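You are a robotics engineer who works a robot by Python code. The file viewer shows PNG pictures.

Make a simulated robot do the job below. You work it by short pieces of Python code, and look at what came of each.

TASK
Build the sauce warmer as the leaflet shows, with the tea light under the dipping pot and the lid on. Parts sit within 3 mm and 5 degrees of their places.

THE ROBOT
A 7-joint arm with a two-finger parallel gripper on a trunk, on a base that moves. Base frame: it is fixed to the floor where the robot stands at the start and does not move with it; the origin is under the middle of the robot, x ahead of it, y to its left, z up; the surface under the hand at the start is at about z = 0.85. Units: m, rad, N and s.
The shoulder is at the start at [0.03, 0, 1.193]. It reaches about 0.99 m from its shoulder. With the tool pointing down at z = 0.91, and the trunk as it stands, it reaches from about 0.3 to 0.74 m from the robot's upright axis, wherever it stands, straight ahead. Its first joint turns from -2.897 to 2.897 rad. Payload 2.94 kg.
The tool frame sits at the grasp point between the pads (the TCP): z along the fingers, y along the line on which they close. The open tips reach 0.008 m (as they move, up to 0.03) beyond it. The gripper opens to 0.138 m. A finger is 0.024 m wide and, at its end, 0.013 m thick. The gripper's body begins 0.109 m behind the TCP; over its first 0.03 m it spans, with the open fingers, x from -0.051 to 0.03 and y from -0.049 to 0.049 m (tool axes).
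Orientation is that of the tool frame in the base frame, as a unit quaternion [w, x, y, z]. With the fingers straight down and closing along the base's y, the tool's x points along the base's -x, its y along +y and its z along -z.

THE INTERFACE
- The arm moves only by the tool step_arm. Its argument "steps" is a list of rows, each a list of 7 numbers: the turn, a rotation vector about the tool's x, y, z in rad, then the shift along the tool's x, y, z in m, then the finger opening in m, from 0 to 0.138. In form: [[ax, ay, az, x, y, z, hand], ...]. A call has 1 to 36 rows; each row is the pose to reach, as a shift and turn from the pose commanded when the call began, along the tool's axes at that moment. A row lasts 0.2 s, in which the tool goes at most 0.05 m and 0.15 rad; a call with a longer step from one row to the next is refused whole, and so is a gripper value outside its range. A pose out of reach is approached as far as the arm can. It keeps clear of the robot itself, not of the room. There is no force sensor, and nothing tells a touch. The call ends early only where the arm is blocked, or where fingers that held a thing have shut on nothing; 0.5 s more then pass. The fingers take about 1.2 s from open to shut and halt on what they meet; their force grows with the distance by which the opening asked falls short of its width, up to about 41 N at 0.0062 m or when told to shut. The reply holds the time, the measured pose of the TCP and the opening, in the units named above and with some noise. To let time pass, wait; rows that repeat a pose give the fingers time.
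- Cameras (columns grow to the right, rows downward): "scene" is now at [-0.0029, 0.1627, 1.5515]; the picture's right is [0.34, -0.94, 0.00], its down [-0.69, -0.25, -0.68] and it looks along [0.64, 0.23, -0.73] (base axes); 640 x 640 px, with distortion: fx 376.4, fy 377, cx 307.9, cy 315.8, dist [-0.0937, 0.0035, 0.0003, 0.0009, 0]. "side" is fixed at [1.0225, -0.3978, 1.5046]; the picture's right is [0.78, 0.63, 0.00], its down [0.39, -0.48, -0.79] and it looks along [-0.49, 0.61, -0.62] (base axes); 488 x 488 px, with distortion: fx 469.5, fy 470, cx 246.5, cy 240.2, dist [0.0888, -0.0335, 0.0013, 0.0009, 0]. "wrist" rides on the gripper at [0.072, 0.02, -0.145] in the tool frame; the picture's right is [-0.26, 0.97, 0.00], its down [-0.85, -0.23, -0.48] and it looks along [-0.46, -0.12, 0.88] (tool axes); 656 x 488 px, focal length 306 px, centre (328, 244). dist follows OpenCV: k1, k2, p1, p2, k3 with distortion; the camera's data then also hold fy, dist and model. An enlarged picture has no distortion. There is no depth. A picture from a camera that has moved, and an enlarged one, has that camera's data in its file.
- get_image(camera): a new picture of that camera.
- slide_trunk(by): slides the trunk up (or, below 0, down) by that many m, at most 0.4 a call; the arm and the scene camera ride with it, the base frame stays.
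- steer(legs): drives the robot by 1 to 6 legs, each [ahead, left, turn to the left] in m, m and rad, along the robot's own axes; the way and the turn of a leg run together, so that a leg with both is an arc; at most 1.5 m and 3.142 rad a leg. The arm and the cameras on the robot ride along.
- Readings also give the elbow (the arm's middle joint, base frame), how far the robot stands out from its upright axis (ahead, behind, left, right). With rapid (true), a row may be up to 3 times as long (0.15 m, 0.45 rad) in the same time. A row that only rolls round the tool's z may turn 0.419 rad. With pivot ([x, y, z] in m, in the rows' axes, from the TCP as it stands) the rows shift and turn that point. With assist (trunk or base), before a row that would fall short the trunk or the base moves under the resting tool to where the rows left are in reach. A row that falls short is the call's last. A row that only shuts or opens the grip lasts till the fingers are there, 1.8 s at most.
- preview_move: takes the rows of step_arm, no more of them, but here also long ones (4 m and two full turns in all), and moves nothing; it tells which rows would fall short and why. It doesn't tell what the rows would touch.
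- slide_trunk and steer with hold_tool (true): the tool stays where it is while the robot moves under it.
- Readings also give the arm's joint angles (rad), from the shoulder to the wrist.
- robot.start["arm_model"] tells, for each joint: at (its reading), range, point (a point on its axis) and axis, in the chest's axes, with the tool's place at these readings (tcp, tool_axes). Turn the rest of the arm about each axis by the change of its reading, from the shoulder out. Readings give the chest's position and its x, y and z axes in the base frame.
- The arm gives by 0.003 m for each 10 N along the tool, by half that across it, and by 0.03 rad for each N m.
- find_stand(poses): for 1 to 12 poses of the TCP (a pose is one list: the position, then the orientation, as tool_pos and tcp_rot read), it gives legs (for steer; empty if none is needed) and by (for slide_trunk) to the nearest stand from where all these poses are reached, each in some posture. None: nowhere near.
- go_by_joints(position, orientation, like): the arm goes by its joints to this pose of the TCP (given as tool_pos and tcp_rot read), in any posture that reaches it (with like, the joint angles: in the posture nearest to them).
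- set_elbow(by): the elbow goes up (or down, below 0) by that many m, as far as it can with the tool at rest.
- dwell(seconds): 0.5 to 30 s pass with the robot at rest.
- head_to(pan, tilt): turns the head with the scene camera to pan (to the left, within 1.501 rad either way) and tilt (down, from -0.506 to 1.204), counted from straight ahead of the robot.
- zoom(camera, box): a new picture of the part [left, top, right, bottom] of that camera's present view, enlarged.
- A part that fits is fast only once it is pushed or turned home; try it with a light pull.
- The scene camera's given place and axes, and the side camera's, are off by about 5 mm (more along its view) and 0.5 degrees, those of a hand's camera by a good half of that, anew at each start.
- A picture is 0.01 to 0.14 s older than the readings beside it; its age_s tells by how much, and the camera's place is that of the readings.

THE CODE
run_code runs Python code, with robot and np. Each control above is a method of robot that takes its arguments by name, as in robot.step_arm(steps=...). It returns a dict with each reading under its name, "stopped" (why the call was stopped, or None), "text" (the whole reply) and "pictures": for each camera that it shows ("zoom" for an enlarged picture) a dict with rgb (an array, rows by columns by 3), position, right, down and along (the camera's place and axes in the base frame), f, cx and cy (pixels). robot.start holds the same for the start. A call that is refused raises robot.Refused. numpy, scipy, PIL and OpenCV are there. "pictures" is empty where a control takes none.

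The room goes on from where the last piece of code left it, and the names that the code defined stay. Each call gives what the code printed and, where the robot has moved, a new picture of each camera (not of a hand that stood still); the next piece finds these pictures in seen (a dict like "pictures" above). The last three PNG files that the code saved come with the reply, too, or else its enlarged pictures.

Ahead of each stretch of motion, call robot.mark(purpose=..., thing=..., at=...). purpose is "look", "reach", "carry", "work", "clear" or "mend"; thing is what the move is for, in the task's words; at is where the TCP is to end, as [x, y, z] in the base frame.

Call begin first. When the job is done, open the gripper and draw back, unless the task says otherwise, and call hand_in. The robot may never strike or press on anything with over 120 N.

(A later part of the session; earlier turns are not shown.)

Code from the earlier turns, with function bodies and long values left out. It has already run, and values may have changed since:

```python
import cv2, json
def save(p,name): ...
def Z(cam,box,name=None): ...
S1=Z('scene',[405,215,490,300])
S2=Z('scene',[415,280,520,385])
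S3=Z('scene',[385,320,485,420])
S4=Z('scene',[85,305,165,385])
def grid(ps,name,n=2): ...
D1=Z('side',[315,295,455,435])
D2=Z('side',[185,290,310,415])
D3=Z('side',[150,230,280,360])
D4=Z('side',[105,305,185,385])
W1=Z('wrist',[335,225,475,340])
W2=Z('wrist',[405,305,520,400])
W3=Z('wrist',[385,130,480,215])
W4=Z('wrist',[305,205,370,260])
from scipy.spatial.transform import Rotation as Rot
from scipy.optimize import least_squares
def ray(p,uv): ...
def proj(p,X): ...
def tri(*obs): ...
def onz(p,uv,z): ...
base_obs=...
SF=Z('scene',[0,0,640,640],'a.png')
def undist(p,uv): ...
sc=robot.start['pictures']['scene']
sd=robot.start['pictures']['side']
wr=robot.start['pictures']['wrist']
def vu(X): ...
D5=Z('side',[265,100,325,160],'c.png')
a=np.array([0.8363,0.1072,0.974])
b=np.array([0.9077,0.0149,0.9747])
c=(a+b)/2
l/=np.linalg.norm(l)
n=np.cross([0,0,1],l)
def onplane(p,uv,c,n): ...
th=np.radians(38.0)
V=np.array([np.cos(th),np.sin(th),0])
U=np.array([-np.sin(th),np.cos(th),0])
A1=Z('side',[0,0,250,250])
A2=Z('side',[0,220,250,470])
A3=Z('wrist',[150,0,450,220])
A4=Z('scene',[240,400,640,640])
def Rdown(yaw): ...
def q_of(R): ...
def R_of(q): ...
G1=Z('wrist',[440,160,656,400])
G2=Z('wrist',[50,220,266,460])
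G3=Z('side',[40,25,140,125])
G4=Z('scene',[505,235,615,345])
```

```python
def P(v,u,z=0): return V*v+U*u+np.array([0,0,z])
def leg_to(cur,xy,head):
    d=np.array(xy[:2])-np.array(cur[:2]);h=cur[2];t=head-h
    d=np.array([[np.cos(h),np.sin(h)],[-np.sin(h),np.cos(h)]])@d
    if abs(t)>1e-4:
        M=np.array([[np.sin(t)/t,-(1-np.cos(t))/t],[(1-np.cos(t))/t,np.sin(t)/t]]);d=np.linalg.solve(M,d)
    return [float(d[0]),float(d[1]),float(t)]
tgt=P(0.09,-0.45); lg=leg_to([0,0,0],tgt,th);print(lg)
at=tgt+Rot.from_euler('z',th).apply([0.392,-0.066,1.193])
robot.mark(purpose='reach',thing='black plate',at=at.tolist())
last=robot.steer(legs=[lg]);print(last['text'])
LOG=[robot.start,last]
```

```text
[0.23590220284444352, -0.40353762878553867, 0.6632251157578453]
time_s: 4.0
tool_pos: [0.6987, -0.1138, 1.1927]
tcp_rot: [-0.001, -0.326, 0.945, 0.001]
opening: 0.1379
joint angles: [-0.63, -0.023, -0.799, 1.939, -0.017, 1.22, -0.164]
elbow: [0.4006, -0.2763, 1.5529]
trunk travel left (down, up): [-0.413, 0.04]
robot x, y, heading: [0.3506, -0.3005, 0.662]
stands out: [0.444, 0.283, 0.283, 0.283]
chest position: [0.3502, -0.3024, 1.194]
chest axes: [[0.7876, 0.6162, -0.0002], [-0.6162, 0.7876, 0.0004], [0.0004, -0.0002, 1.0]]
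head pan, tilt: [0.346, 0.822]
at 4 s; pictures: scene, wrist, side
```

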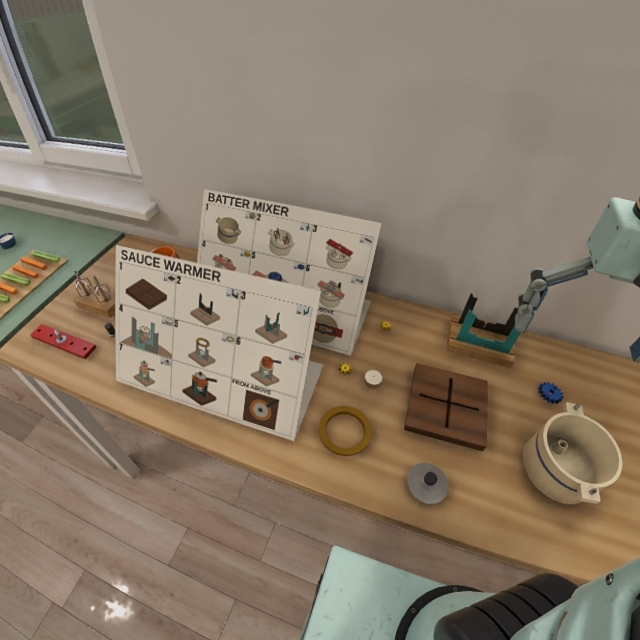

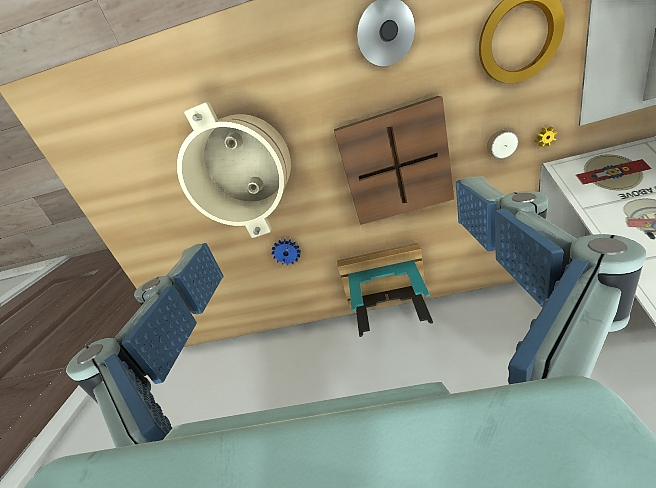

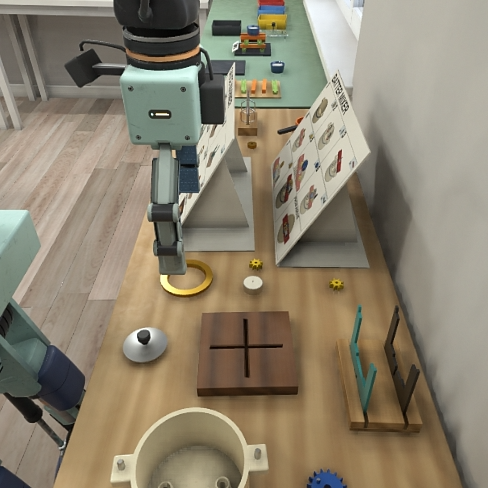

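```python
def ZA(cam,X,half,name=None):
    # zoom around world point X with half-size in m
    p=robot.get_image(camera=cam)['pictures'][cam]
    uv=proj(p,X)[0]; d=(np.array(X)-p['position'])@p['along']; h=half*p['f']/d
    H,W=p['rgb'].shape[:2]; hw=h*W/H
    b=np.array([uv[0]-hw,uv[1]-h,uv[0]+hw,uv[1]+h])
    b[[0,2]]+=max(0,-b[0])-max(0,b[2]-W); b[[1,3]]+=max(0,-b[1])-max(0,b[3]-H)
    b=np.clip(b,0,[W,H,W,H])
    q=Z(cam,b,name); q['cam']=cam; return q
for p in (S1,S2,S3,S4,G4): p['cam']='scene'
for p in (D1,D2,D3,D4,D5,G3): p['cam']='side'
for p in (W1,W2,W3,W4,G1,G2): p['cam']='wrist'
BC=np.array([0.699,0,0.873]); RK=np.array([0.894,0.078,0.915])
Sb=ZA('scene',BC,0.115);Wb=ZA('wrist',BC,0.105);Sr=ZA('scene',RK,0.095);Wr=ZA('wrist',RK,0.085)
grid([Sb,Sr],'a.png');grid([Wb,Wr],'b.png')
Dg=Z('side',[110,165,230,285]);Dg['cam']='side'; Sg=Z('scene',[505,255,595,345]);Sg['cam']='scene'
grid([Sg,Dg],'c.png')
print(Wb['position'],Sb['position'])
```

```text
[ 0.6294 -0.1419  1.338 ] [ 0.2471 -0.1764  1.5516]
at 4 s; pictures: a.png, b.png, c.png
```

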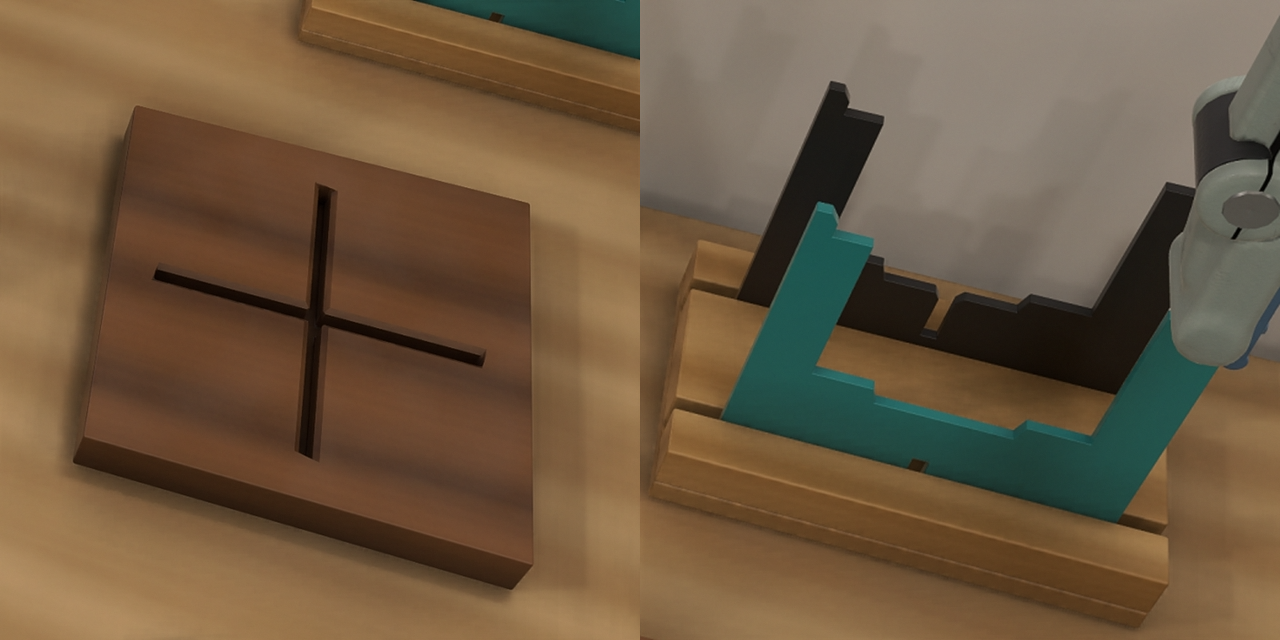

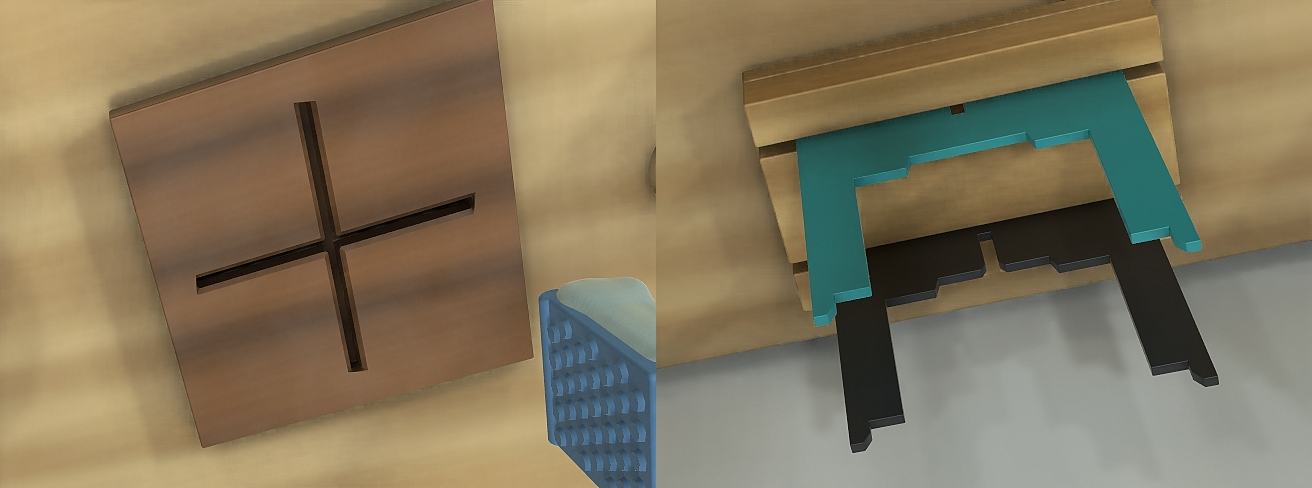

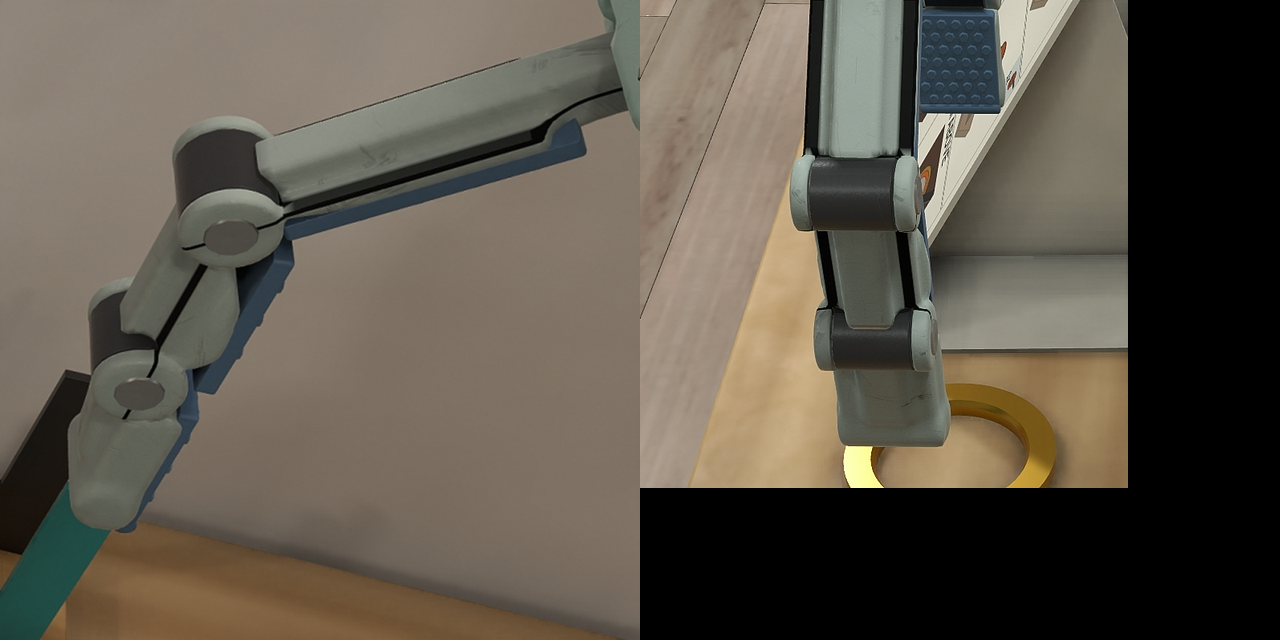

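```python
for p in (S1,S2,S3,S4,G4,D1,D2,D3,D4,D5,G3,W1,W2,W3,W4,G1,G2): p['stop']=0
for p in (Sb,Wb,Sr,Wr,Dg,Sg): p['stop']=1
OBS=[]
def add(p,**kw):
    for k,uv in kw.items(): OBS.append((p,k,np.array(uv,float)))
for k,o in base_obs.items():
    for p,uv in o: OBS.append((p,k,np.array(uv,float)))
add(Sb,FL=(85,436),BL=(135,106),BR=(530,203),FR=(532,565),FLb=(73,462),FRb=(513,589))
add(Wb,FR=(111,119),BR=(203,447),BL=(533,357))
add(S1,tiL=(260,405),tiR=(449,364),tpL=(297,279),tpR=(498,236),bpL=(215,190),bpR=(409,151),rkFL=(183,520),rkFR=(528,441))
add(Sr,tiL=(173,374),tiR=(452,443),tpL=(232,247),bpL=(243,123),bpR=(525,190),rkFL=(27,453),rkFR=(527,586))
add(Wr,tiL=(432,130),tiR=(199,179),tpL=(474,234),tpR=(213,287),bpL=(496,367),bpR=(247,414),rkFL=(500,15),rkFR=(89,104))
add(W2,tiL=(344,221),tiR=(187,336),tpL=(408,346))
add(D1,tpL=(153,81),tpR=(194,240),bpL=(284,81),bpR=(337,241),rkFL=(79,156),rkFR=(125,442))
add(G1,T_up_p=(557,174),T_lo_p=(387,76));add(G2,T_up_m=(185,272),T_lo_m=(306,133))
add(G4,T_up_p=(182,308),T_lo_p=(108,433));add(Sg,T_up_p=(231,236),T_lo_p=(139,393));add(G3,T_up_pb=(279,210),T_lo_pb=(301,340))
# nominal wrist mount
def cam_R(p): return np.c_[p['right'],p['down'],p['along']]
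Mw_R=Rdown(0).as_matrix().T@cam_R(wr); Mw_t=np.array([0.072,0.02,-0.1455])
def tool_of(r): return np.array(r['tool_pos']),R_of(r['tcp_rot'])
CAL={c:np.zeros(6) for c in('scene','side','wrist')}; NOISE={}
def corr(p,cal=None,noise=None):
    cal=CAL if cal is None else cal; noise=NOISE if noise is None else noise
    e=cal[p['cam']];R=cam_R(p);q=dict(p);q['position']=p['position']+R@e[:3];R=R@Rot.from_rotvec(e[3:]).as_matrix()
    n=noise.get((p['cam'],p.get('stop')))
    if n is not None: q['position']=q['position']+n[:3];R=Rot.from_rotvec(n[3:]).as_matrix()@R
    q['right'],q['down'],q['along']=R.T;return q
def BA(verbose=True):
    global CAL,NOISE,PTS,PIN
    names=sorted({k for _,k,_ in OBS if not k.startswith('T_')})
    X0=[tri(*[(p,uv) for p,k2,uv in OBS if k2==k])[0] for k in names]
    nk=sorted({(p['cam'],p['stop']) for p,_,_ in OBS if p['cam']!='side'})
    cams=['scene','side','wrist']
    def un(x):
        cal={c:x[6*i:6*i+6] for i,c in enumerate(cams)};o=18
        no={k:x[o+6*i:o+6*i+6] for i,k in enumerate(nk)};o+=6*len(nk)
        pin=x[o:o+5];o+=5
        return cal,no,pin,dict(zip(names,x[o:].reshape(-1,3)))
    def res(x,full=False):
        cal,no,pin,pts=un(x);r=[];cc={}
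        for p,k,uv in OBS:
            if id(p) not in cc: cc[id(p)]=corr(p,cal,no)
            q=cc[id(p)];s=1.2
            if k.startswith('T_'):
                _,w,sg=k.split('_');y,z=pin[1:3] if w=='up' else pin[3:5]
                Xt=np.array([pin[0]*(-1 if 'b' in sg else 1),y*(1 if 'p' in sg else -1),z])
                if p['cam']=='wrist':
                    q=dict(p);q['position']=Mw_t;q['right'],q['down'],q['along']=Mw_R.T;q=corr(q,cal,{});X=Xt
                else:
                    t,R=tool_of(LOG[p['stop']]);X=t+R.apply(Xt);s=3
            else: X=pts[k]
            r.append((proj(q,X)[0]-uv)/s)
        if full: return r
        for c in cams:
            f=0.55 if c=='wrist' else 1
            r.append(cal[c]/(f*np.array([.003,.003,.006,.005,.005,.005])))
        for k in nk: r.append(no[k]/np.array([.0005]*3+[.0007]*3))
        zs=np.array([pts[k][2] for k in('FL','BL','BR','FR')]);r.append((zs-zs.mean())/0.0002)
        r.append([(pin[0]-0.0142)/0.001])
        return np.concatenate(r)
    x0=np.r_[np.zeros(18+6*len(nk)),[0.0145,0.08,-0.065,0.08,-0.025],np.ravel(X0)]
    s=least_squares(res,x0,x_scale=0.001,loss='soft_l1',f_scale=1.5)
    CAL,NOISE,PIN,PTS=un(s.x)
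    sd_=np.sqrt(np.diag(np.linalg.inv(s.jac.T@s.jac)));c2,_,_,p2=un(sd_)
    for c in cams: print(c,CAL[c]*1000,'+-',np.round(c2[c]*1000,1))
    print('pin',PIN)
    if verbose:
        for k in names: print(k,PTS[k],np.round(p2[k]*1000,1))
    for (p,k,uv),r in zip(OBS,res(s.x,True)):
        if np.linalg.norm(r)>2: print('big',p['cam'],p['stop'],k,r)
    print({k:np.round(v*1000,1).tolist() for k,v in NOISE.items()})
BA()
```

```text
scene [ 2.2959  2.3657  2.4216  2.1855 -3.666  -1.9126] +- [1.6 1.7 2.2 1.7 2.  1.7]
side [-0.2468  0.9556  1.3845 -1.9103 -0.7524  5.0207] +- [2.  2.3 2.3 2.5 2.5 2. ]
wrist [-1.182   0.2432 -4.4361 -1.3602 -3.5287 -2.5108] +- [0.4 1.1 2.  1.7 2.  1.1]
pin [ 0.0136  0.0841 -0.0736  0.0832 -0.0336]
BL [0.7089 0.1092 0.8723] [0.8 0.8 2.6]
BLb [0.7066 0.1093 0.8542] [1.8 0.9 3.2]
BR [ 0.8091 -0.0101  0.8723] [1.  0.9 2.6]
FL [0.5897 0.009  0.8723] [0.7 0.7 2.6]
FLb [0.5891 0.0091 0.8527] [1.  0.7 2.8]
FR [ 0.6895 -0.1102  0.8724] [0.8 0.8 2.6]
FRb [ 0.6899 -0.1106  0.8514] [0.9 0.9 2.7]
bpL [0.8889 0.1266 0.964 ] [1.1 0.9 2.7]
bpR [0.9407 0.0617 0.9626] [1.3 0.9 2.7]
rkFL [0.8094 0.1073 0.8733] [1.  0.9 2.8]
rkFR [ 0.9008 -0.0117  0.8731] [1.2 0.9 2.8]
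tiL [0.8447 0.0916 0.9061] [1.1 0.9 2.7]
tiR [0.8951 0.027  0.9058] [1.3 0.9 2.8]
tpL [0.8449 0.0925 0.9632] [1.  0.8 2.6]
tpR [0.8965 0.0272 0.9628] [1.1 0.9 2.6]
big side 0 tpL [2.4399 0.0319]
{('scene', 0): [0.2, -0.2, -0.0, -0.3, 0.0, -0.0], ('scene', 1): [-0.2, -0.0, -0.0, 0.3, 0.1, 0.1], ('wrist', 0): [-0.2, 0.1, -0.0, 0.2, 0.2, -0.1], ('wrist', 1): [0.3, -0.1, -0.0, -0.2, -0.3, -0.1]}
at 4 s; pictures: none, as the robot has not moved
```

```python
from scipy.spatial.transform import Slerp
from scipy.ndimage import gaussian_filter1d
CMD=[np.array(last['tool_pos']),Rdown(0.6635),0.138]
def plan(wps,vmax=0.044,wmax=0.13,blend=0.03,acc=0.014,start=None):
    # wps: (pos,R,opening[,vmax]); smooth path with rounded corners
    st=start or CMD
    pts=[tuple(st)]+[tuple(w) for w in wps]
    D=[];
    for a,b in zip(pts[:-1],pts[1:]):
        L=max(np.linalg.norm(np.array(b[0])-a[0]),(a[1].inv()*b[1]).magnitude()*vmax/wmax,abs(b[2]-a[2])*0.5,1e-4)
        n=max(2,int(L/0.0005));ra=(st[1].inv()*a[1]).as_rotvec();rb=(st[1].inv()*b[1]).as_rotvec()
        vm=b[3] if len(b)>3 else vmax
        for t in np.linspace(0,1,n,endpoint=False): D.append(np.r_[np.array(a[0])*(1-t)+np.array(b[0])*t,ra*(1-t)+rb*t,a[2]*(1-t)+b[2]*t,vm])
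    D.append(np.r_[b[0],rb,b[2],vm]);D=np.array(D)
    if len(wps)>1 and blend>0:
        sg=blend/2/0.0005;k=int(4*sg)+1
        E=np.vstack([D[0]+np.outer(np.arange(-k,0),D[1]-D[0]),D,D[-1]+np.outer(np.arange(1,k+1),D[-1]-D[-2])])
        F=gaussian_filter1d(E[:,:7],sg,axis=0)[k:-k];w=np.linspace(0,1,len(D))[:,None]
        D[:,:7]=F+(1-w)*(D[0,:7]-F[0])+w*(D[-1,:7]-F[-1])
    ds=np.maximum.reduce([np.linalg.norm(np.diff(D[:,:3],axis=0),axis=1),np.linalg.norm(np.diff(D[:,3:6],axis=0),axis=1)*vmax/wmax,np.abs(np.diff(D[:,6]))*0.5,np.full(len(D)-1,1e-7)])
    v=D[:,7].copy();v[0]=v[-1]=0
    for i in range(1,len(v)): v[i]=min(v[i],np.sqrt(v[i-1]**2+2*acc*ds[i-1]))
    for i in range(len(v)-2,-1,-1): v[i]=min(v[i],np.sqrt(v[i+1]**2+2*acc*ds[i]))
    T=np.r_[0,np.cumsum(2*ds/(v[1:]+v[:-1]))];n=int(np.ceil(T[-1]));rows=[]
    for t in np.linspace(0,T[-1],n+1)[1:]:
        d=np.array([np.interp(t,T,D[:,j]) for j in range(7)])
        rows.append([*map(float,d[3:6]),*map(float,st[1].inv().apply(d[:3]-st[0])),float(np.clip(d[6],0,0.138))])
    return rows
def report(r):
    t,R=tool_of(r);print('t',r['time_s'],'stopped',r['stopped'],'pos',t,'err mm',np.round((t-CMD[0])*1000,1),'rot err mrad',np.round((R*CMD[1].inv()).as_rotvec()*1000,1),'open',r['opening'],'q',r['joint angles'],'trunk',r['trunk travel left (down, up)'])
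def go(wps,check=True,**kw):
    global last,CMD
    rows=plan(wps,**kw)
    last=robot.step_arm(steps=rows);LOG.append(last)
    CMD=[np.array(wps[-1][0],float),wps[-1][1],wps[-1][2]];print(len(rows),'rows');report(last)
    if last['stopped']: print(last['text'])
def grip(o,n=1):
    global last
    last=robot.step_arm(steps=[[0,0,0,0,0,0,o]]*n);LOG.append(last);CMD[2]=o;report(last)
def ZZ(cam,X,half):
    q=ZA(cam,X,half);q['stop']=len(LOG)-1;return q
KB=np.array([0.9168,0.0957,0]);Rk=Rdown(np.radians(38.2-90));up=np.array([0,0,1.])
wps=[(KB+up*1.06,Rk,0.04),(KB+up*0.985,Rk,0.035)]
print(robot.preview_move(steps=plan(wps+[(KB+up*0.905,Rk,0.035)]))['text'])
```

```text
every row is in reach
at 4 s; pictures: scene, wrist, side
```

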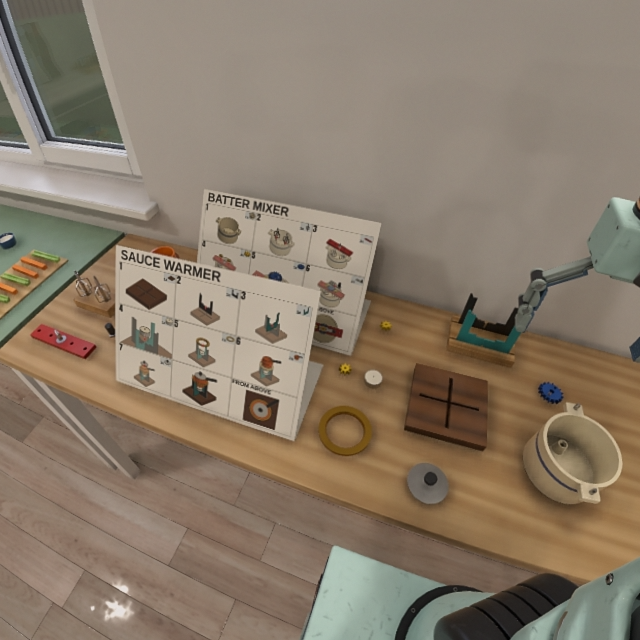

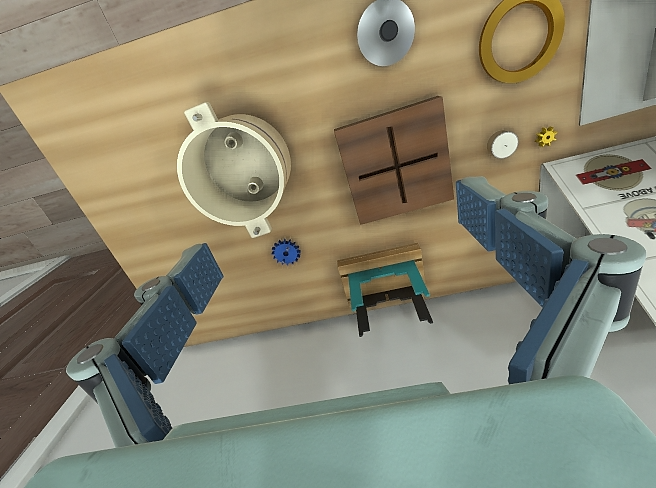

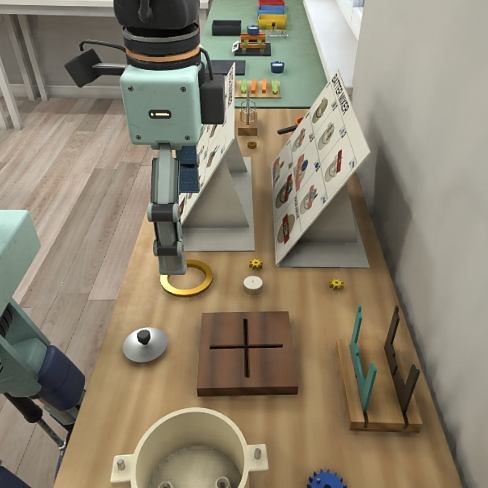

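```python
for uv in [(5,222),(120,256)]:
    X=onz(corr(G2),uv,0.0);print('skirting foot',vu(X))
s1=dict(seen['scene']);s1['cam']='scene';sc['cam']='scene';sd['cam']='side'
B1=Z('scene',[100,160,180,240]);B1['cam']='scene';B2=Z('side',[300,30,390,120]);B2['cam']='side'
B3=Z('side',[50,0,240,190]);B3['cam']='side'
B4=Z('wrist',[0,300,250,488]);B4['cam']='wrist'
grid([B1,B2,B3,B4],'a.png')
print('sill',[ (vu(X),e) for X,e in [tri((corr(sc),undist(sc,(73,292))),(corr(s1),undist(s1,(157,204))))]])
print('frame',[ (vu(X),e) for X,e in [tri((corr(sc),undist(sc,(38,268))),(corr(s1),undist(s1,(142,175))))]])
```

```text
skirting foot [-0.5435 -2.4378 -0.    ]
skirting foot [-0.2387 -2.3802  0.    ]
sill [(array([0.8434, 0.4543, 0.9843]), array([5.1117, 5.1117]))]
frame [(array([0.8727, 0.508 , 1.0511]), array([7.5486, 7.5486]))]
at 4 s; pictures: a.png
```

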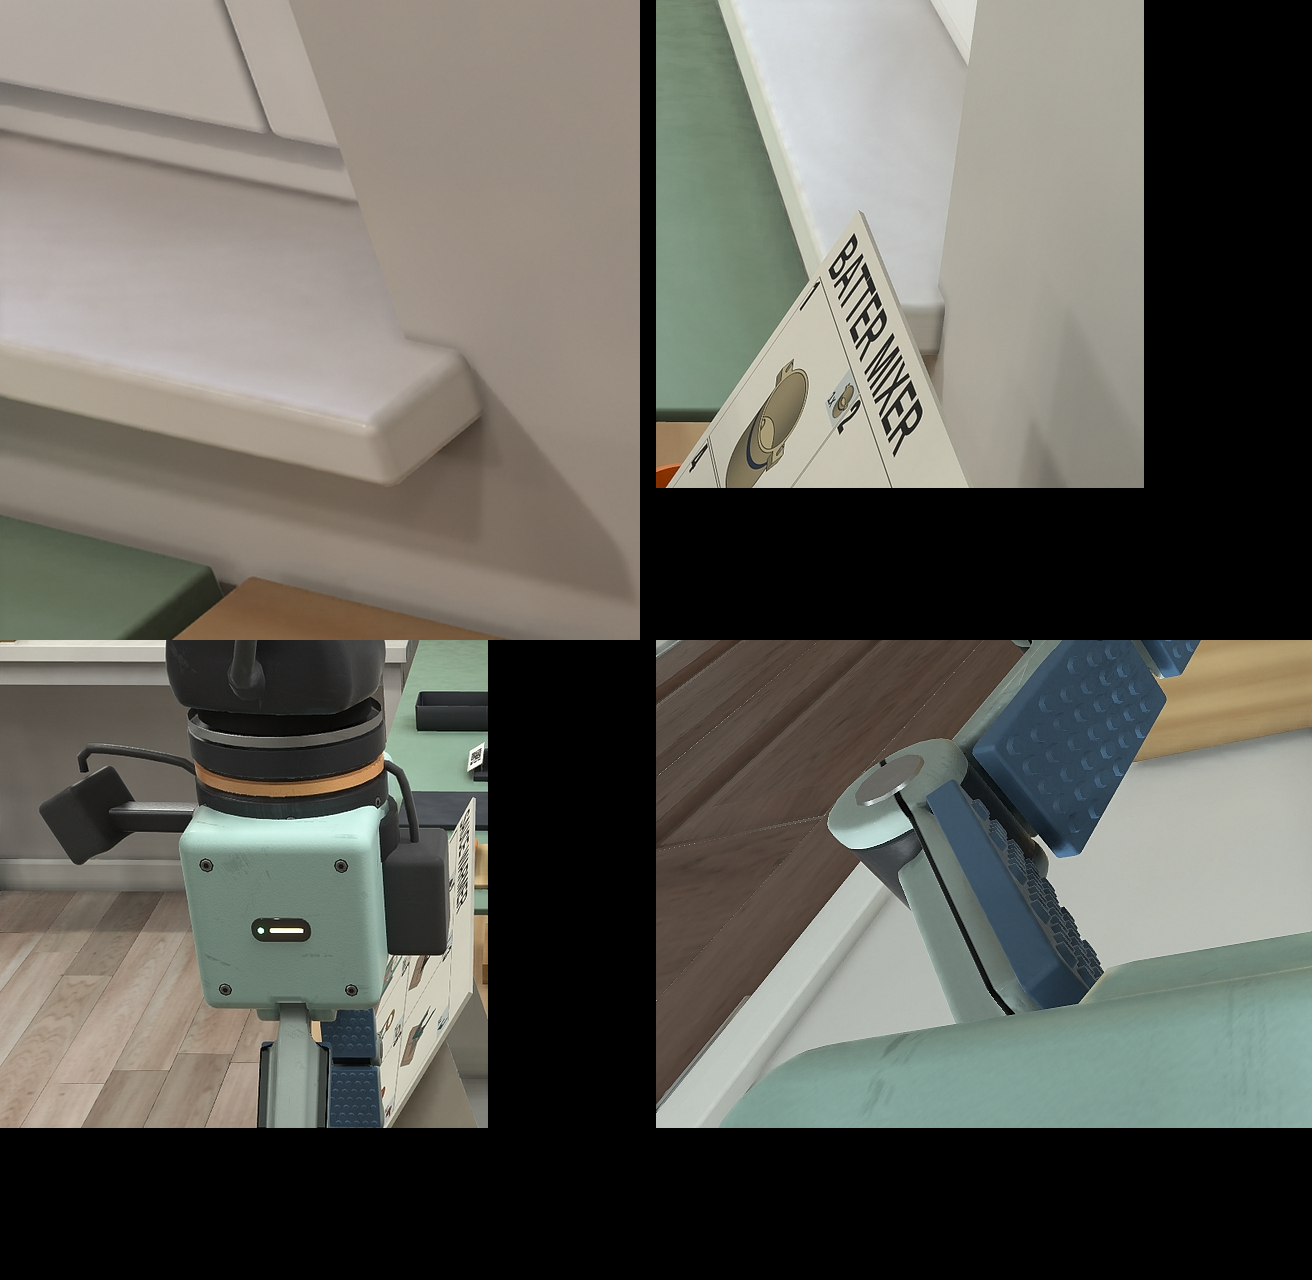

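```python
B5=Z('scene',[560,150,640,330]);B5['cam']='scene'
for a,b in [((482,412),(281,352)),((405,338),(284,285))]:
    X,e=tri((corr(B1),a),(corr(B2),b));print('wall',vu(X),e)
print('table corner',vu(onz(corr(B1),(253,577),0.851)))
for uv in [(290,0),(447,487)]: print('back edge',vu(onz(corr(D1),uv,0.851)))
w1=dict(seen['wrist']);w1['cam']='wrist'
for uv in [(192,345),(510,283)]: print('back edge',vu(onz(corr(w1),uv,0.851)))
for uv in [(2,87),(240,2)]: print('front edge',vu(onz(corr(w1),uv,0.851)))
t,R=tool_of(last)
for uv in [(167,50),(385,50),(189,85),(384,85),(38,165),(78,224),(84,108),(448,200),(447,310)]:
    X=onplane(corr(B3),uv,t,U);print(uv,R.inv().apply(X-t))
print(vu(KB))
```

```text
wall [0.8598 0.4653 0.9545] [1.4824 1.4824]
wall [0.8624 0.4948 0.9812] [0.964 0.964]
table corner [0.8461 0.6134 0.851 ]
back edge [ 0.8406 -0.2838  0.851 ]
back edge [ 0.8383 -0.5696  0.851 ]
back edge [ 0.8336 -0.9319  0.851 ]
back edge [ 0.8395 -0.2496  0.851 ]
front edge [ 0.2956 -0.9569  0.851 ]
front edge [ 0.2944 -0.5887  0.851 ]
(167, 50) [ 0.0354  0.0006 -0.2092]
(385, 50) [-0.0353  0.0005 -0.2092]
(189, 85) [ 0.03    0.0005 -0.1984]
(384, 85) [-0.0342  0.0005 -0.1984]
(38, 165) [ 0.0862  0.0005 -0.1724]
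(78, 224) [ 0.077   0.0005 -0.1518]
(84, 108) [ 0.0663  0.0006 -0.1911]
(448, 200) [-0.0541  0.0003 -0.1605]
(447, 310) [-0.0524  0.0002 -0.1198]
[ 0.7814 -0.489   0.    ]
at 4 s; pictures: 063_zoom.png
```

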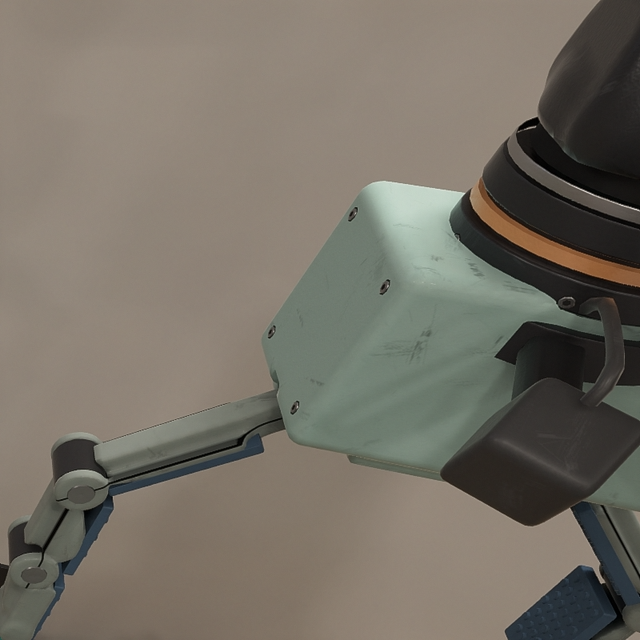

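```python
robot.mark(purpose='reach',thing='black plate',at=(KB+up*0.908).tolist())
go([(KB-V*0.06+up*1.085,Rk,0.03),(KB+up*1.03,Rk,0.03),(KB+up*0.965,Rk,0.03,0.03)])
Wc=ZZ('wrist',RK,0.085);Sc=ZZ('scene',KB+up*0.925,0.085);Dc=ZZ('side',KB+up*0.925,0.085)
grid([Wc,Sc,Dc],'a.png')
```

```text
19 rows
t 8.0 stopped None pos [0.9186 0.0976 0.9659] err mm [1.8 1.9 0.9] rot err mrad [-0.1  4.5  1.8] open 0.0298 q [-0.26, 1.171, -0.785, 0.918, 0.747, 1.288, 1.203] trunk [-0.413, 0.04]
at 8 s; pictures: scene, wrist, side, a.png
```

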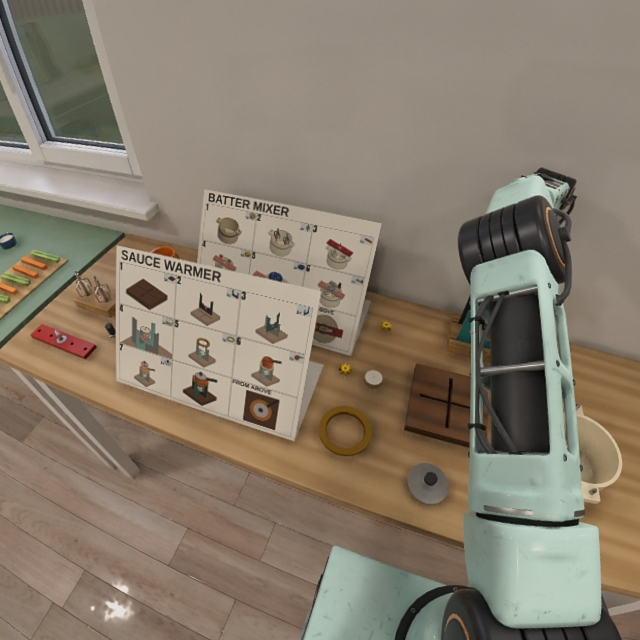

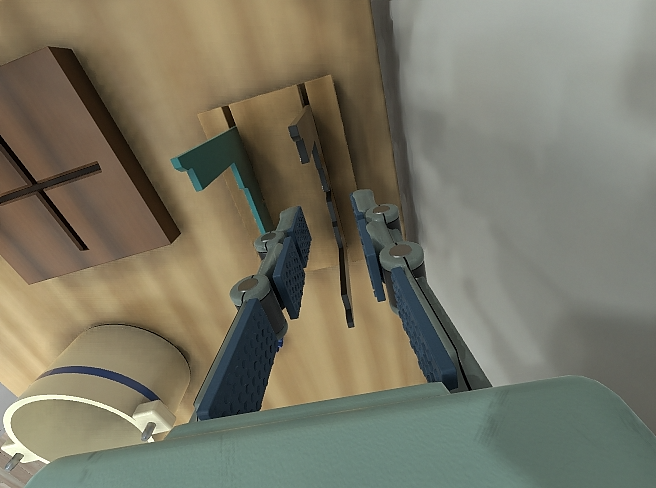

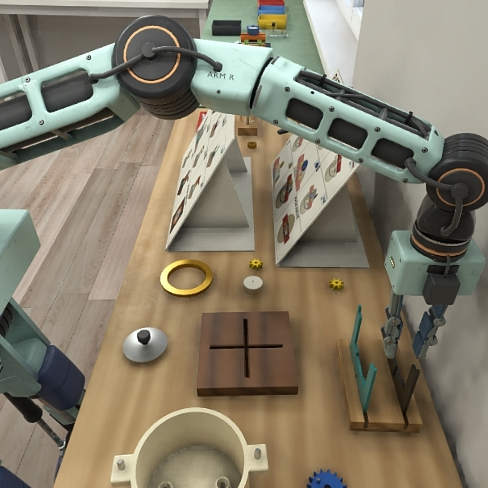

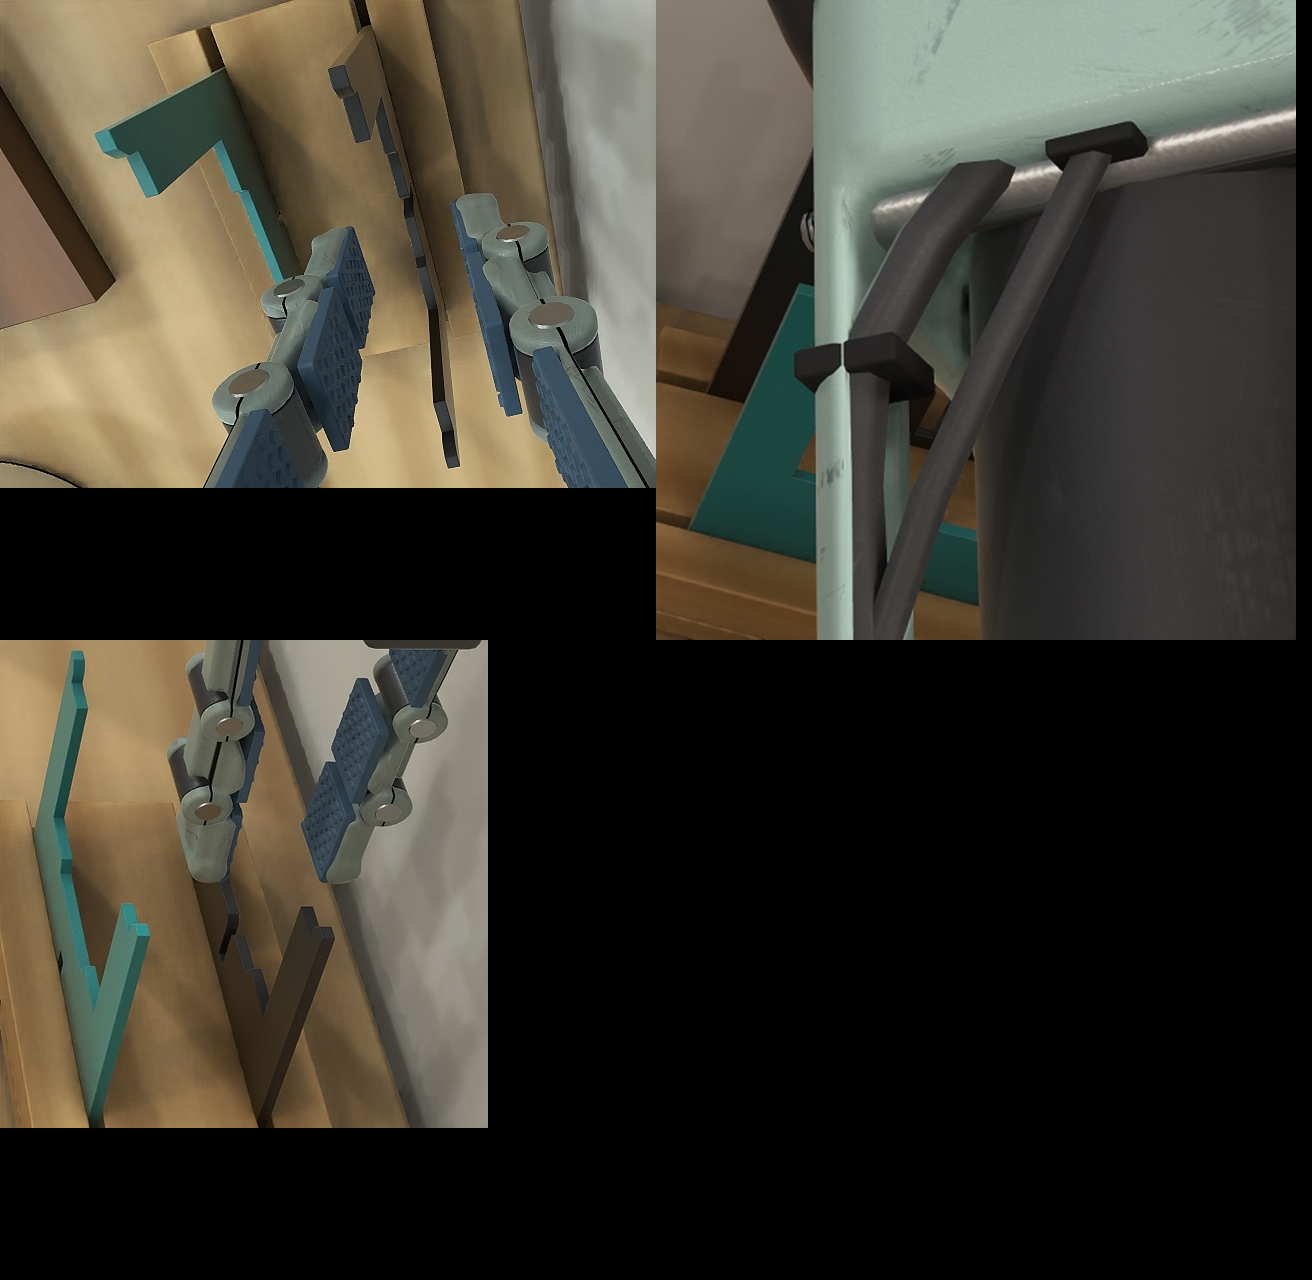

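```python
def ZB(cam,box):
    q=Z(cam,box);q['cam']=cam;q['stop']=len(LOG)-1;return q
def bright(p,g=0.6):
    return (255*(p['rgb']/255.)**g).astype(np.uint8)
Wc1=ZB('wrist',[0,40,330,290]);Wc2=ZB('wrist',[240,90,385,198]);Wc3=ZB('wrist',[240,180,440,335]);Wc4=ZB('wrist',[150,100,310,220])
grid([bright(Wc1),bright(Wc2),bright(Wc3),bright(Wc4)],'a.png')
t,R=tool_of(last);print(R.inv().apply(Wc['position']-t))
```

```text
[ 0.0729  0.0169 -0.1447]
at 8 s; pictures: a.png
```

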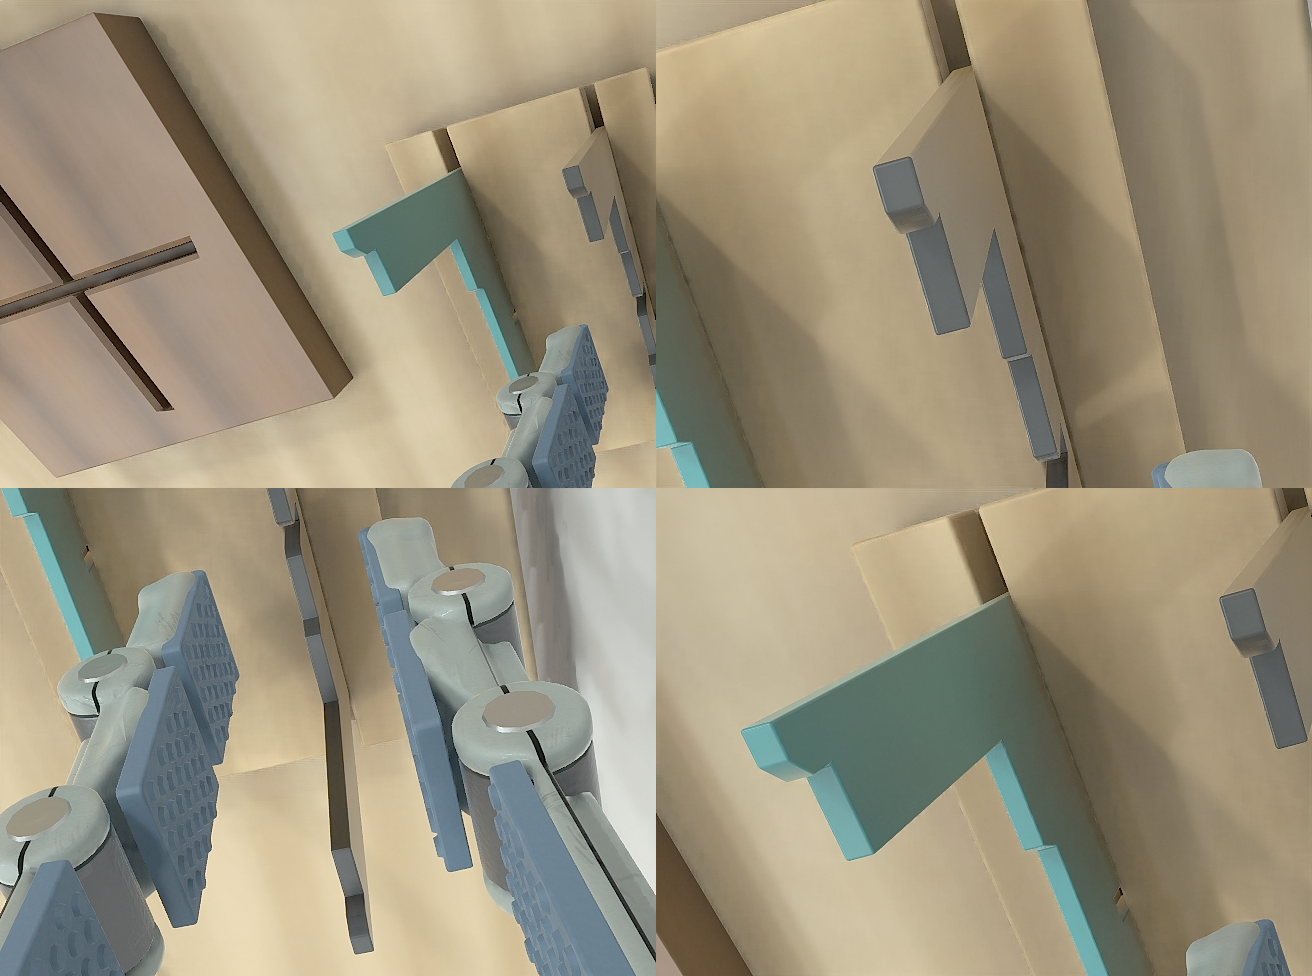

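```python
def tool_from_cam(p):
    R=cam_R(p)@Mw_R.T;R=Rot.from_matrix(R);return p['position']-R.apply(Mw_t),R
print(last['text'])
for p in list(last['pictures'].values())[1:2]+[Wc,seen['wrist'],Wc1]:
    t,R=tool_from_cam(p);print(p['position'],t,(t-CMD[0])*1000,(R*CMD[1].inv()).as_rotvec()*1000)
print(Sc['position'],seen['scene']['position'],Sb['position'],Sc['along'],Sb['along'])
add(Wc1,BL=(93,13),BR=(333,399),FR=(56,476),BLb=(139,18))
add(Wc2,bpL=(281,335));add(Wc3,bpR=(331,364));add(Wc4,tpL=(193,374),tiL=(329,262),rkFL=(195,57))
BA()
```

```text
time_s: 8.0
tool_pos: [0.9186, 0.0976, 0.9659]
tcp_rot: [-0.002, 0.436, 0.9, -0.001]
opening: 0.0298
joint angles: [-0.26, 1.171, -0.785, 0.918, 0.747, 1.288, 1.203]
elbow: [0.5977, -0.0265, 1.3103]
joints allow a turn about the tool's z of: [1.92, -4.538]
trunk travel left (down, up): [-0.413, 0.04]
robot x, y, heading: [0.3503, -0.3004, 0.662]
stands out: [0.742, 0.283, 0.283, 0.283]
chest position: [0.3496, -0.3015, 1.1935]
chest axes: [[0.7878, 0.6159, 0.0001], [-0.6159, 0.7878, 0.0], [0.0, -0.0001, 1.0]]
head pan, tilt: [0.346, 0.822]
[0.8873 0.1653 1.1107] [0.9159 0.0963 0.9652] [-0.8822  0.643   0.1658] [-0.2587  1.813   1.0632]
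[0.8873 0.1653 1.1107] [0.9159 0.0963 0.9652] [-0.8822  0.643   0.1658] [-0.2587  1.813   1.0632]
[0.8873 0.1653 1.1107] [0.9159 0.0963 0.9652] [-0.8822  0.643   0.1658] [-0.2587  1.813   1.0632]
[ 0.2463 -0.1761  1.5523] [ 0.2463 -0.1761  1.5523] [ 0.2471 -0.1764  1.5516] [ 0.363   0.5762 -0.7323] [ 0.3625  0.5764 -0.7324]
scene [ 3.3051  2.8988  3.5675  4.5789 -4.1339 -2.2026] +- [1.6 1.7 2.1 1.3 1.8 1.6]
side [-0.6075  0.63    4.4611  0.2108 -0.9454  2.8663] +- [1.9 2.2 1.8 2.4 2.5 1.4]
wrist [-1.5353  0.6842 -4.1841 -2.6097 -0.3823 -2.4492] +- [0.3 1.1 2.  1.3 1.2 1. ]
pin [ 0.013   0.0841 -0.0737  0.0832 -0.0337]
BL [0.708  0.1094 0.8756] [0.6 0.5 2.4]
BLb [0.7081 0.1096 0.855 ] [0.6 0.6 2.4]
BR [ 0.8078 -0.0094  0.8756] [0.6 0.5 2.4]
FL [0.5895 0.0095 0.8755] [0.6 0.6 2.4]
FLb [0.5891 0.0097 0.8554] [0.9 0.6 2.6]
FR [ 0.689  -0.109   0.8755] [0.6 0.5 2.4]
FRb [ 0.6894 -0.1093  0.8544] [0.7 0.6 2.4]
bpL [0.8881 0.1271 0.9664] [0.5 0.5 2.4]
bpR [0.9384 0.0618 0.966 ] [0.6 0.5 2.4]
rkFL [0.8078 0.1075 0.8771] [0.5 0.5 2.4]
rkFR [ 0.8991 -0.0108  0.8766] [0.7 0.5 2.5]
tiL [0.8446 0.0925 0.908 ] [0.5 0.5 2.4]
tiR [0.8936 0.0276 0.909 ] [0.9 0.5 2.5]
tpL [0.844  0.0928 0.9658] [0.5 0.5 2.3]
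tpR [0.8948 0.0276 0.9658] [0.6 0.5 2.4]
big scene 0 FL [ 1.5244 -1.503 ]
big scene 0 tiL [-2.3543  0.1699]
big side 0 tpL [3.8599 0.8086]
big side 0 bpL [3.4939 1.1486]
{('scene', 0): [0.2, -0.2, -0.1, -0.4, 0.1, -0.1], ('scene', 1): [-0.3, -0.0, 0.0, 0.4, 0.1, 0.2], ('wrist', 0): [-0.1, -0.1, -0.2, -0.0, 0.2, -0.3], ('wrist', 1): [0.0, -0.1, 0.1, -0.1, -0.0, -0.1], ('wrist', 2): [0.2, -0.1, -0.3, -0.1, -0.3, 0.3]}
at 8 s; pictures: none, as the robot has not moved
```

```python
OBS[:]=[o for o in OBS if not(o[0] is D1 and o[1] in('tpL','bpL'))]
add(Wc3,T_up_p=(518,222),T_lo_p=(459,92),T_up_m=(39,330),T_lo_m=(103,178))
add(Dc,T_up_pb=(423,88),T_lo_pb=(387,172),T_up_mb=(230,88),T_lo_mb=(208,172))
WP={0:W1,1:Wb,2:Wc}
def pin_pos(pin,w,o):
    # proximal link: pivot y=pin[5], length pin[6]
    y,z=pin[1:3] if w=='up' else pin[3:5];dy=(o-0.1379)/2
    dz=np.sqrt(pin[6]**2-(pin[1]+dy-pin[5])**2)-np.sqrt(pin[6]**2-(pin[1]-pin[5])**2)
    return y+dy,z+dz
def BA(verbose=True):
    global CAL,NOISE,PTS,PIN
    names=sorted({k for _,k,_ in OBS if not k.startswith('T_')})
    X0=[tri(*[(p,uv) for p,k2,uv in OBS if k2==k])[0] for k in names]
    nk=sorted({(p['cam'],p['stop']) for p,_,_ in OBS if p['cam']!='side'})
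    cams=['scene','side','wrist']
    def un(x):
        cal={c:x[6*i:6*i+6] for i,c in enumerate(cams)};o=18
        no={k:x[o+6*i:o+6*i+6] for i,k in enumerate(nk)};o+=6*len(nk)
        pin=x[o:o+7];o+=7
        return cal,no,pin,dict(zip(names,x[o:].reshape(-1,3)))
    def res(x,full=False):
        cal,no,pin,pts=un(x);r=[];cc={}
        for p,k,uv in OBS:
            if id(p) not in cc: cc[id(p)]=corr(p,cal,no)
            q=cc[id(p)];s=1.2
            if k.startswith('T_'):
                _,w,sg=k.split('_');y,z=pin_pos(pin,w,LOG[p['stop']]['opening'])
                Xt=np.array([pin[0]*(-1 if 'b' in sg else 1),y*(1 if 'p' in sg else -1),z])
                if p['cam']=='wrist':
                    q=dict(p);q['position']=Mw_t;q['right'],q['down'],q['along']=Mw_R.T;q=corr(q,cal,{});X=Xt
                else:
                    t,R=tool_from_cam(corr(WP[p['stop']],{'wrist':np.zeros(6)},no));X=t+R.apply(Xt);s=1.5
            else: X=pts[k]
            r.append((proj(q,X)[0]-uv)/s)
        if full: return r
        for c in cams:
            f=0.55 if c=='wrist' else 1
            r.append(cal[c]/(f*np.array([.003,.003,.006,.005,.005,.005])))
        for k in nk: r.append(no[k]/np.array([.0005]*3+[.001]*3))
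        zs=np.array([pts[k][2] for k in('FL','BL','BR','FR')]);r.append((zs-zs.mean())/0.0002)
        r.append([(pin[0]-0.0142)/0.001,(pin[5]-0.028)/0.01,(pin[6]-0.075)/0.01])
        return np.concatenate(r)
    x0=np.r_[np.zeros(18+6*len(nk)),[0.0145,0.084,-0.073,0.083,-0.033,0.028,0.075],np.ravel(X0)]
    s=least_squares(res,x0,x_scale=0.001,loss='soft_l1',f_scale=1.5)
    CAL,NOISE,PIN,PTS=un(s.x)
    sd_=np.sqrt(np.diag(np.linalg.inv(s.jac.T@s.jac)));c2,_,_,p2=un(sd_)
    for c in cams: print(c,CAL[c]*1000,'+-',np.round(c2[c]*1000,1))
    print('pin',PIN)
    if verbose:
        for k in names: print(k,PTS[k],np.round(p2[k]*1000,1))
    for (p,k,uv),r in zip(OBS,res(s.x,True)):
        if np.linalg.norm(r)>2: print('big',p['cam'],p['stop'],k,r)
    print({k:np.round(v*1000,1).tolist() for k,v in NOISE.items()})
BA()
for o in (0.138,0.12,0.103,0.072,0.039,0.03,0.02,0.005): print(o,pin_pos(PIN,'lo',o))
t,R=tool_from_cam(Wc)
for uv,y in (((201,83),-0.0149),((365,40),0.0149)):
    print('tip',R.inv().apply(onplane(corr(Wc3),uv,t+R.apply([0.011,0,0]),R.apply([1,0,0]))-t))
print('tip side',R.inv().apply(onplane(corr(Dc),(322,241),t+R.apply([-0.011,0,0]),R.apply([1,0,0]))-t))
```

```text
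code18:9: RuntimeWarning: invalid value encountered in sqrt
  dz=np.sqrt(pin[6]**2-(pin[1]+dy-pin[5])**2)-np.sqrt(pin[6]**2-(pin[1]-pin[5])**2)
scene [ 3.0014  2.9384  3.4301  4.0428 -3.7433 -2.7694] +- [1.  1.7 2.  1.3 1.4 1.6]
side [-0.9156  0.3632  4.7683 -0.1428 -1.1484  3.1514] +- [1.8 2.  1.7 2.1 2.4 1.2]
wrist [-1.5004  0.6411 -3.9769 -2.7172 -1.1553 -2.9199] +- [0.2 1.1 2.  1.3 1.2 1. ]
pin [ 0.0132  0.0838 -0.0738  0.0829 -0.0338  0.0307  0.0761]
BL [0.7078 0.1091 0.8756] [0.6 0.5 2.3]
BLb [0.7079 0.1094 0.8549] [0.6 0.6 2.4]
BR [ 0.8076 -0.0096  0.8756] [0.6 0.5 2.3]
FL [0.5892 0.0092 0.8755] [0.6 0.6 2.3]
FLb [0.5888 0.0094 0.8555] [0.9 0.6 2.6]
FR [ 0.6887 -0.1093  0.8755] [0.6 0.5 2.3]
FRb [ 0.6891 -0.1096  0.8547] [0.6 0.5 2.4]
bpL [0.8882 0.127  0.9659] [0.6 0.5 2.3]
bpR [0.9384 0.0617 0.9658] [0.6 0.5 2.3]
rkFL [0.8077 0.1073 0.8769] [0.6 0.5 2.4]
rkFR [ 0.8987 -0.0111  0.8768] [0.7 0.5 2.4]
tiL [0.8446 0.0923 0.9077] [0.6 0.5 2.3]
tiR [0.8935 0.0274 0.9088] [0.9 0.5 2.5]
tpL [0.8441 0.0926 0.9655] [0.5 0.5 2.3]
tpR [0.8945 0.0274 0.9658] [0.6 0.5 2.3]
big scene 0 FL [ 1.4152 -1.4773]
big scene 0 tiL [-2.5552  0.2355]
{('scene', 0): [0.2, -0.3, 0.1, -0.5, 0.1, 0.0], ('scene', 1): [-0.4, 0.0, -0.2, 0.6, 0.1, 0.1], ('wrist', 0): [-0.2, 0.2, -0.3, -0.1, 0.1, -0.5], ('wrist', 1): [-0.0, -0.1, 0.5, -0.0, 0.7, -0.2], ('wrist', 2): [0.4, 0.1, -0.1, -0.4, -0.2, 0.7]}
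0.138 (np.float64(0.08294253854603452), np.float64(-0.03385670853014509))
0.12 (np.float64(0.07394253854603451), np.float64(-0.026344079946944897))
0.103 (np.float64(0.06544253854603452), np.float64(-0.021100311740771018))
0.072 (np.float64(0.04994253854603451), np.float64(-0.01495803138714883))
0.039 (np.float64(0.03344253854603452), np.float64(-0.012337787687566916))
0.03 (np.float64(0.028942538546034513), np.float64(-0.012257271543504346))
0.02 (np.float64(0.023942538546034516), np.float64(-0.012480364590427))
0.005 (np.float64(0.016442538546034516), np.float64(-0.013439519153111638))
tip [ 0.011  -0.0159  0.0265]
tip [0.011  0.0169 0.0272]
tip side [-0.011   0.017   0.0252]
at 8 s; pictures: none, as the robot has not moved
```

```python
KB=np.array([0.9158,0.0955,0]);Rk=Rdown(np.radians(37.8-90))
go([(KB+up*0.909,Rk,0.03,0.025)])
grip(0.0)
Wd=ZB('wrist',[170,10,530,390]);Dd=ZZ('side',KB+up*0.915,0.085)
grid([bright(Wd),bright(Dd)],'a.png');print(tool_from_cam(Wd)[0])
```

```text
5 rows
t 9.5 stopped None pos [0.9162 0.0978 0.9088] err mm [ 0.4  2.3 -0.2] rot err mrad [ 0.9  1.8 -0.1] open 0.0298 q [-0.257, 1.241, -0.75, 0.937, 0.764, 1.197, 1.199] trunk [-0.413, 0.04]
t 10.4 stopped None pos [0.9163 0.0977 0.9086] err mm [ 0.5  2.2 -0.4] rot err mrad [ 0.9  1.8 -2.8] open 0.004 q [-0.255, 1.241, -0.749, 0.937, 0.764, 1.197, 1.199] trunk [-0.413, 0.04]
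[0.9143 0.0967 0.9098]
at 10 s; pictures: scene, wrist, side, a.png
```

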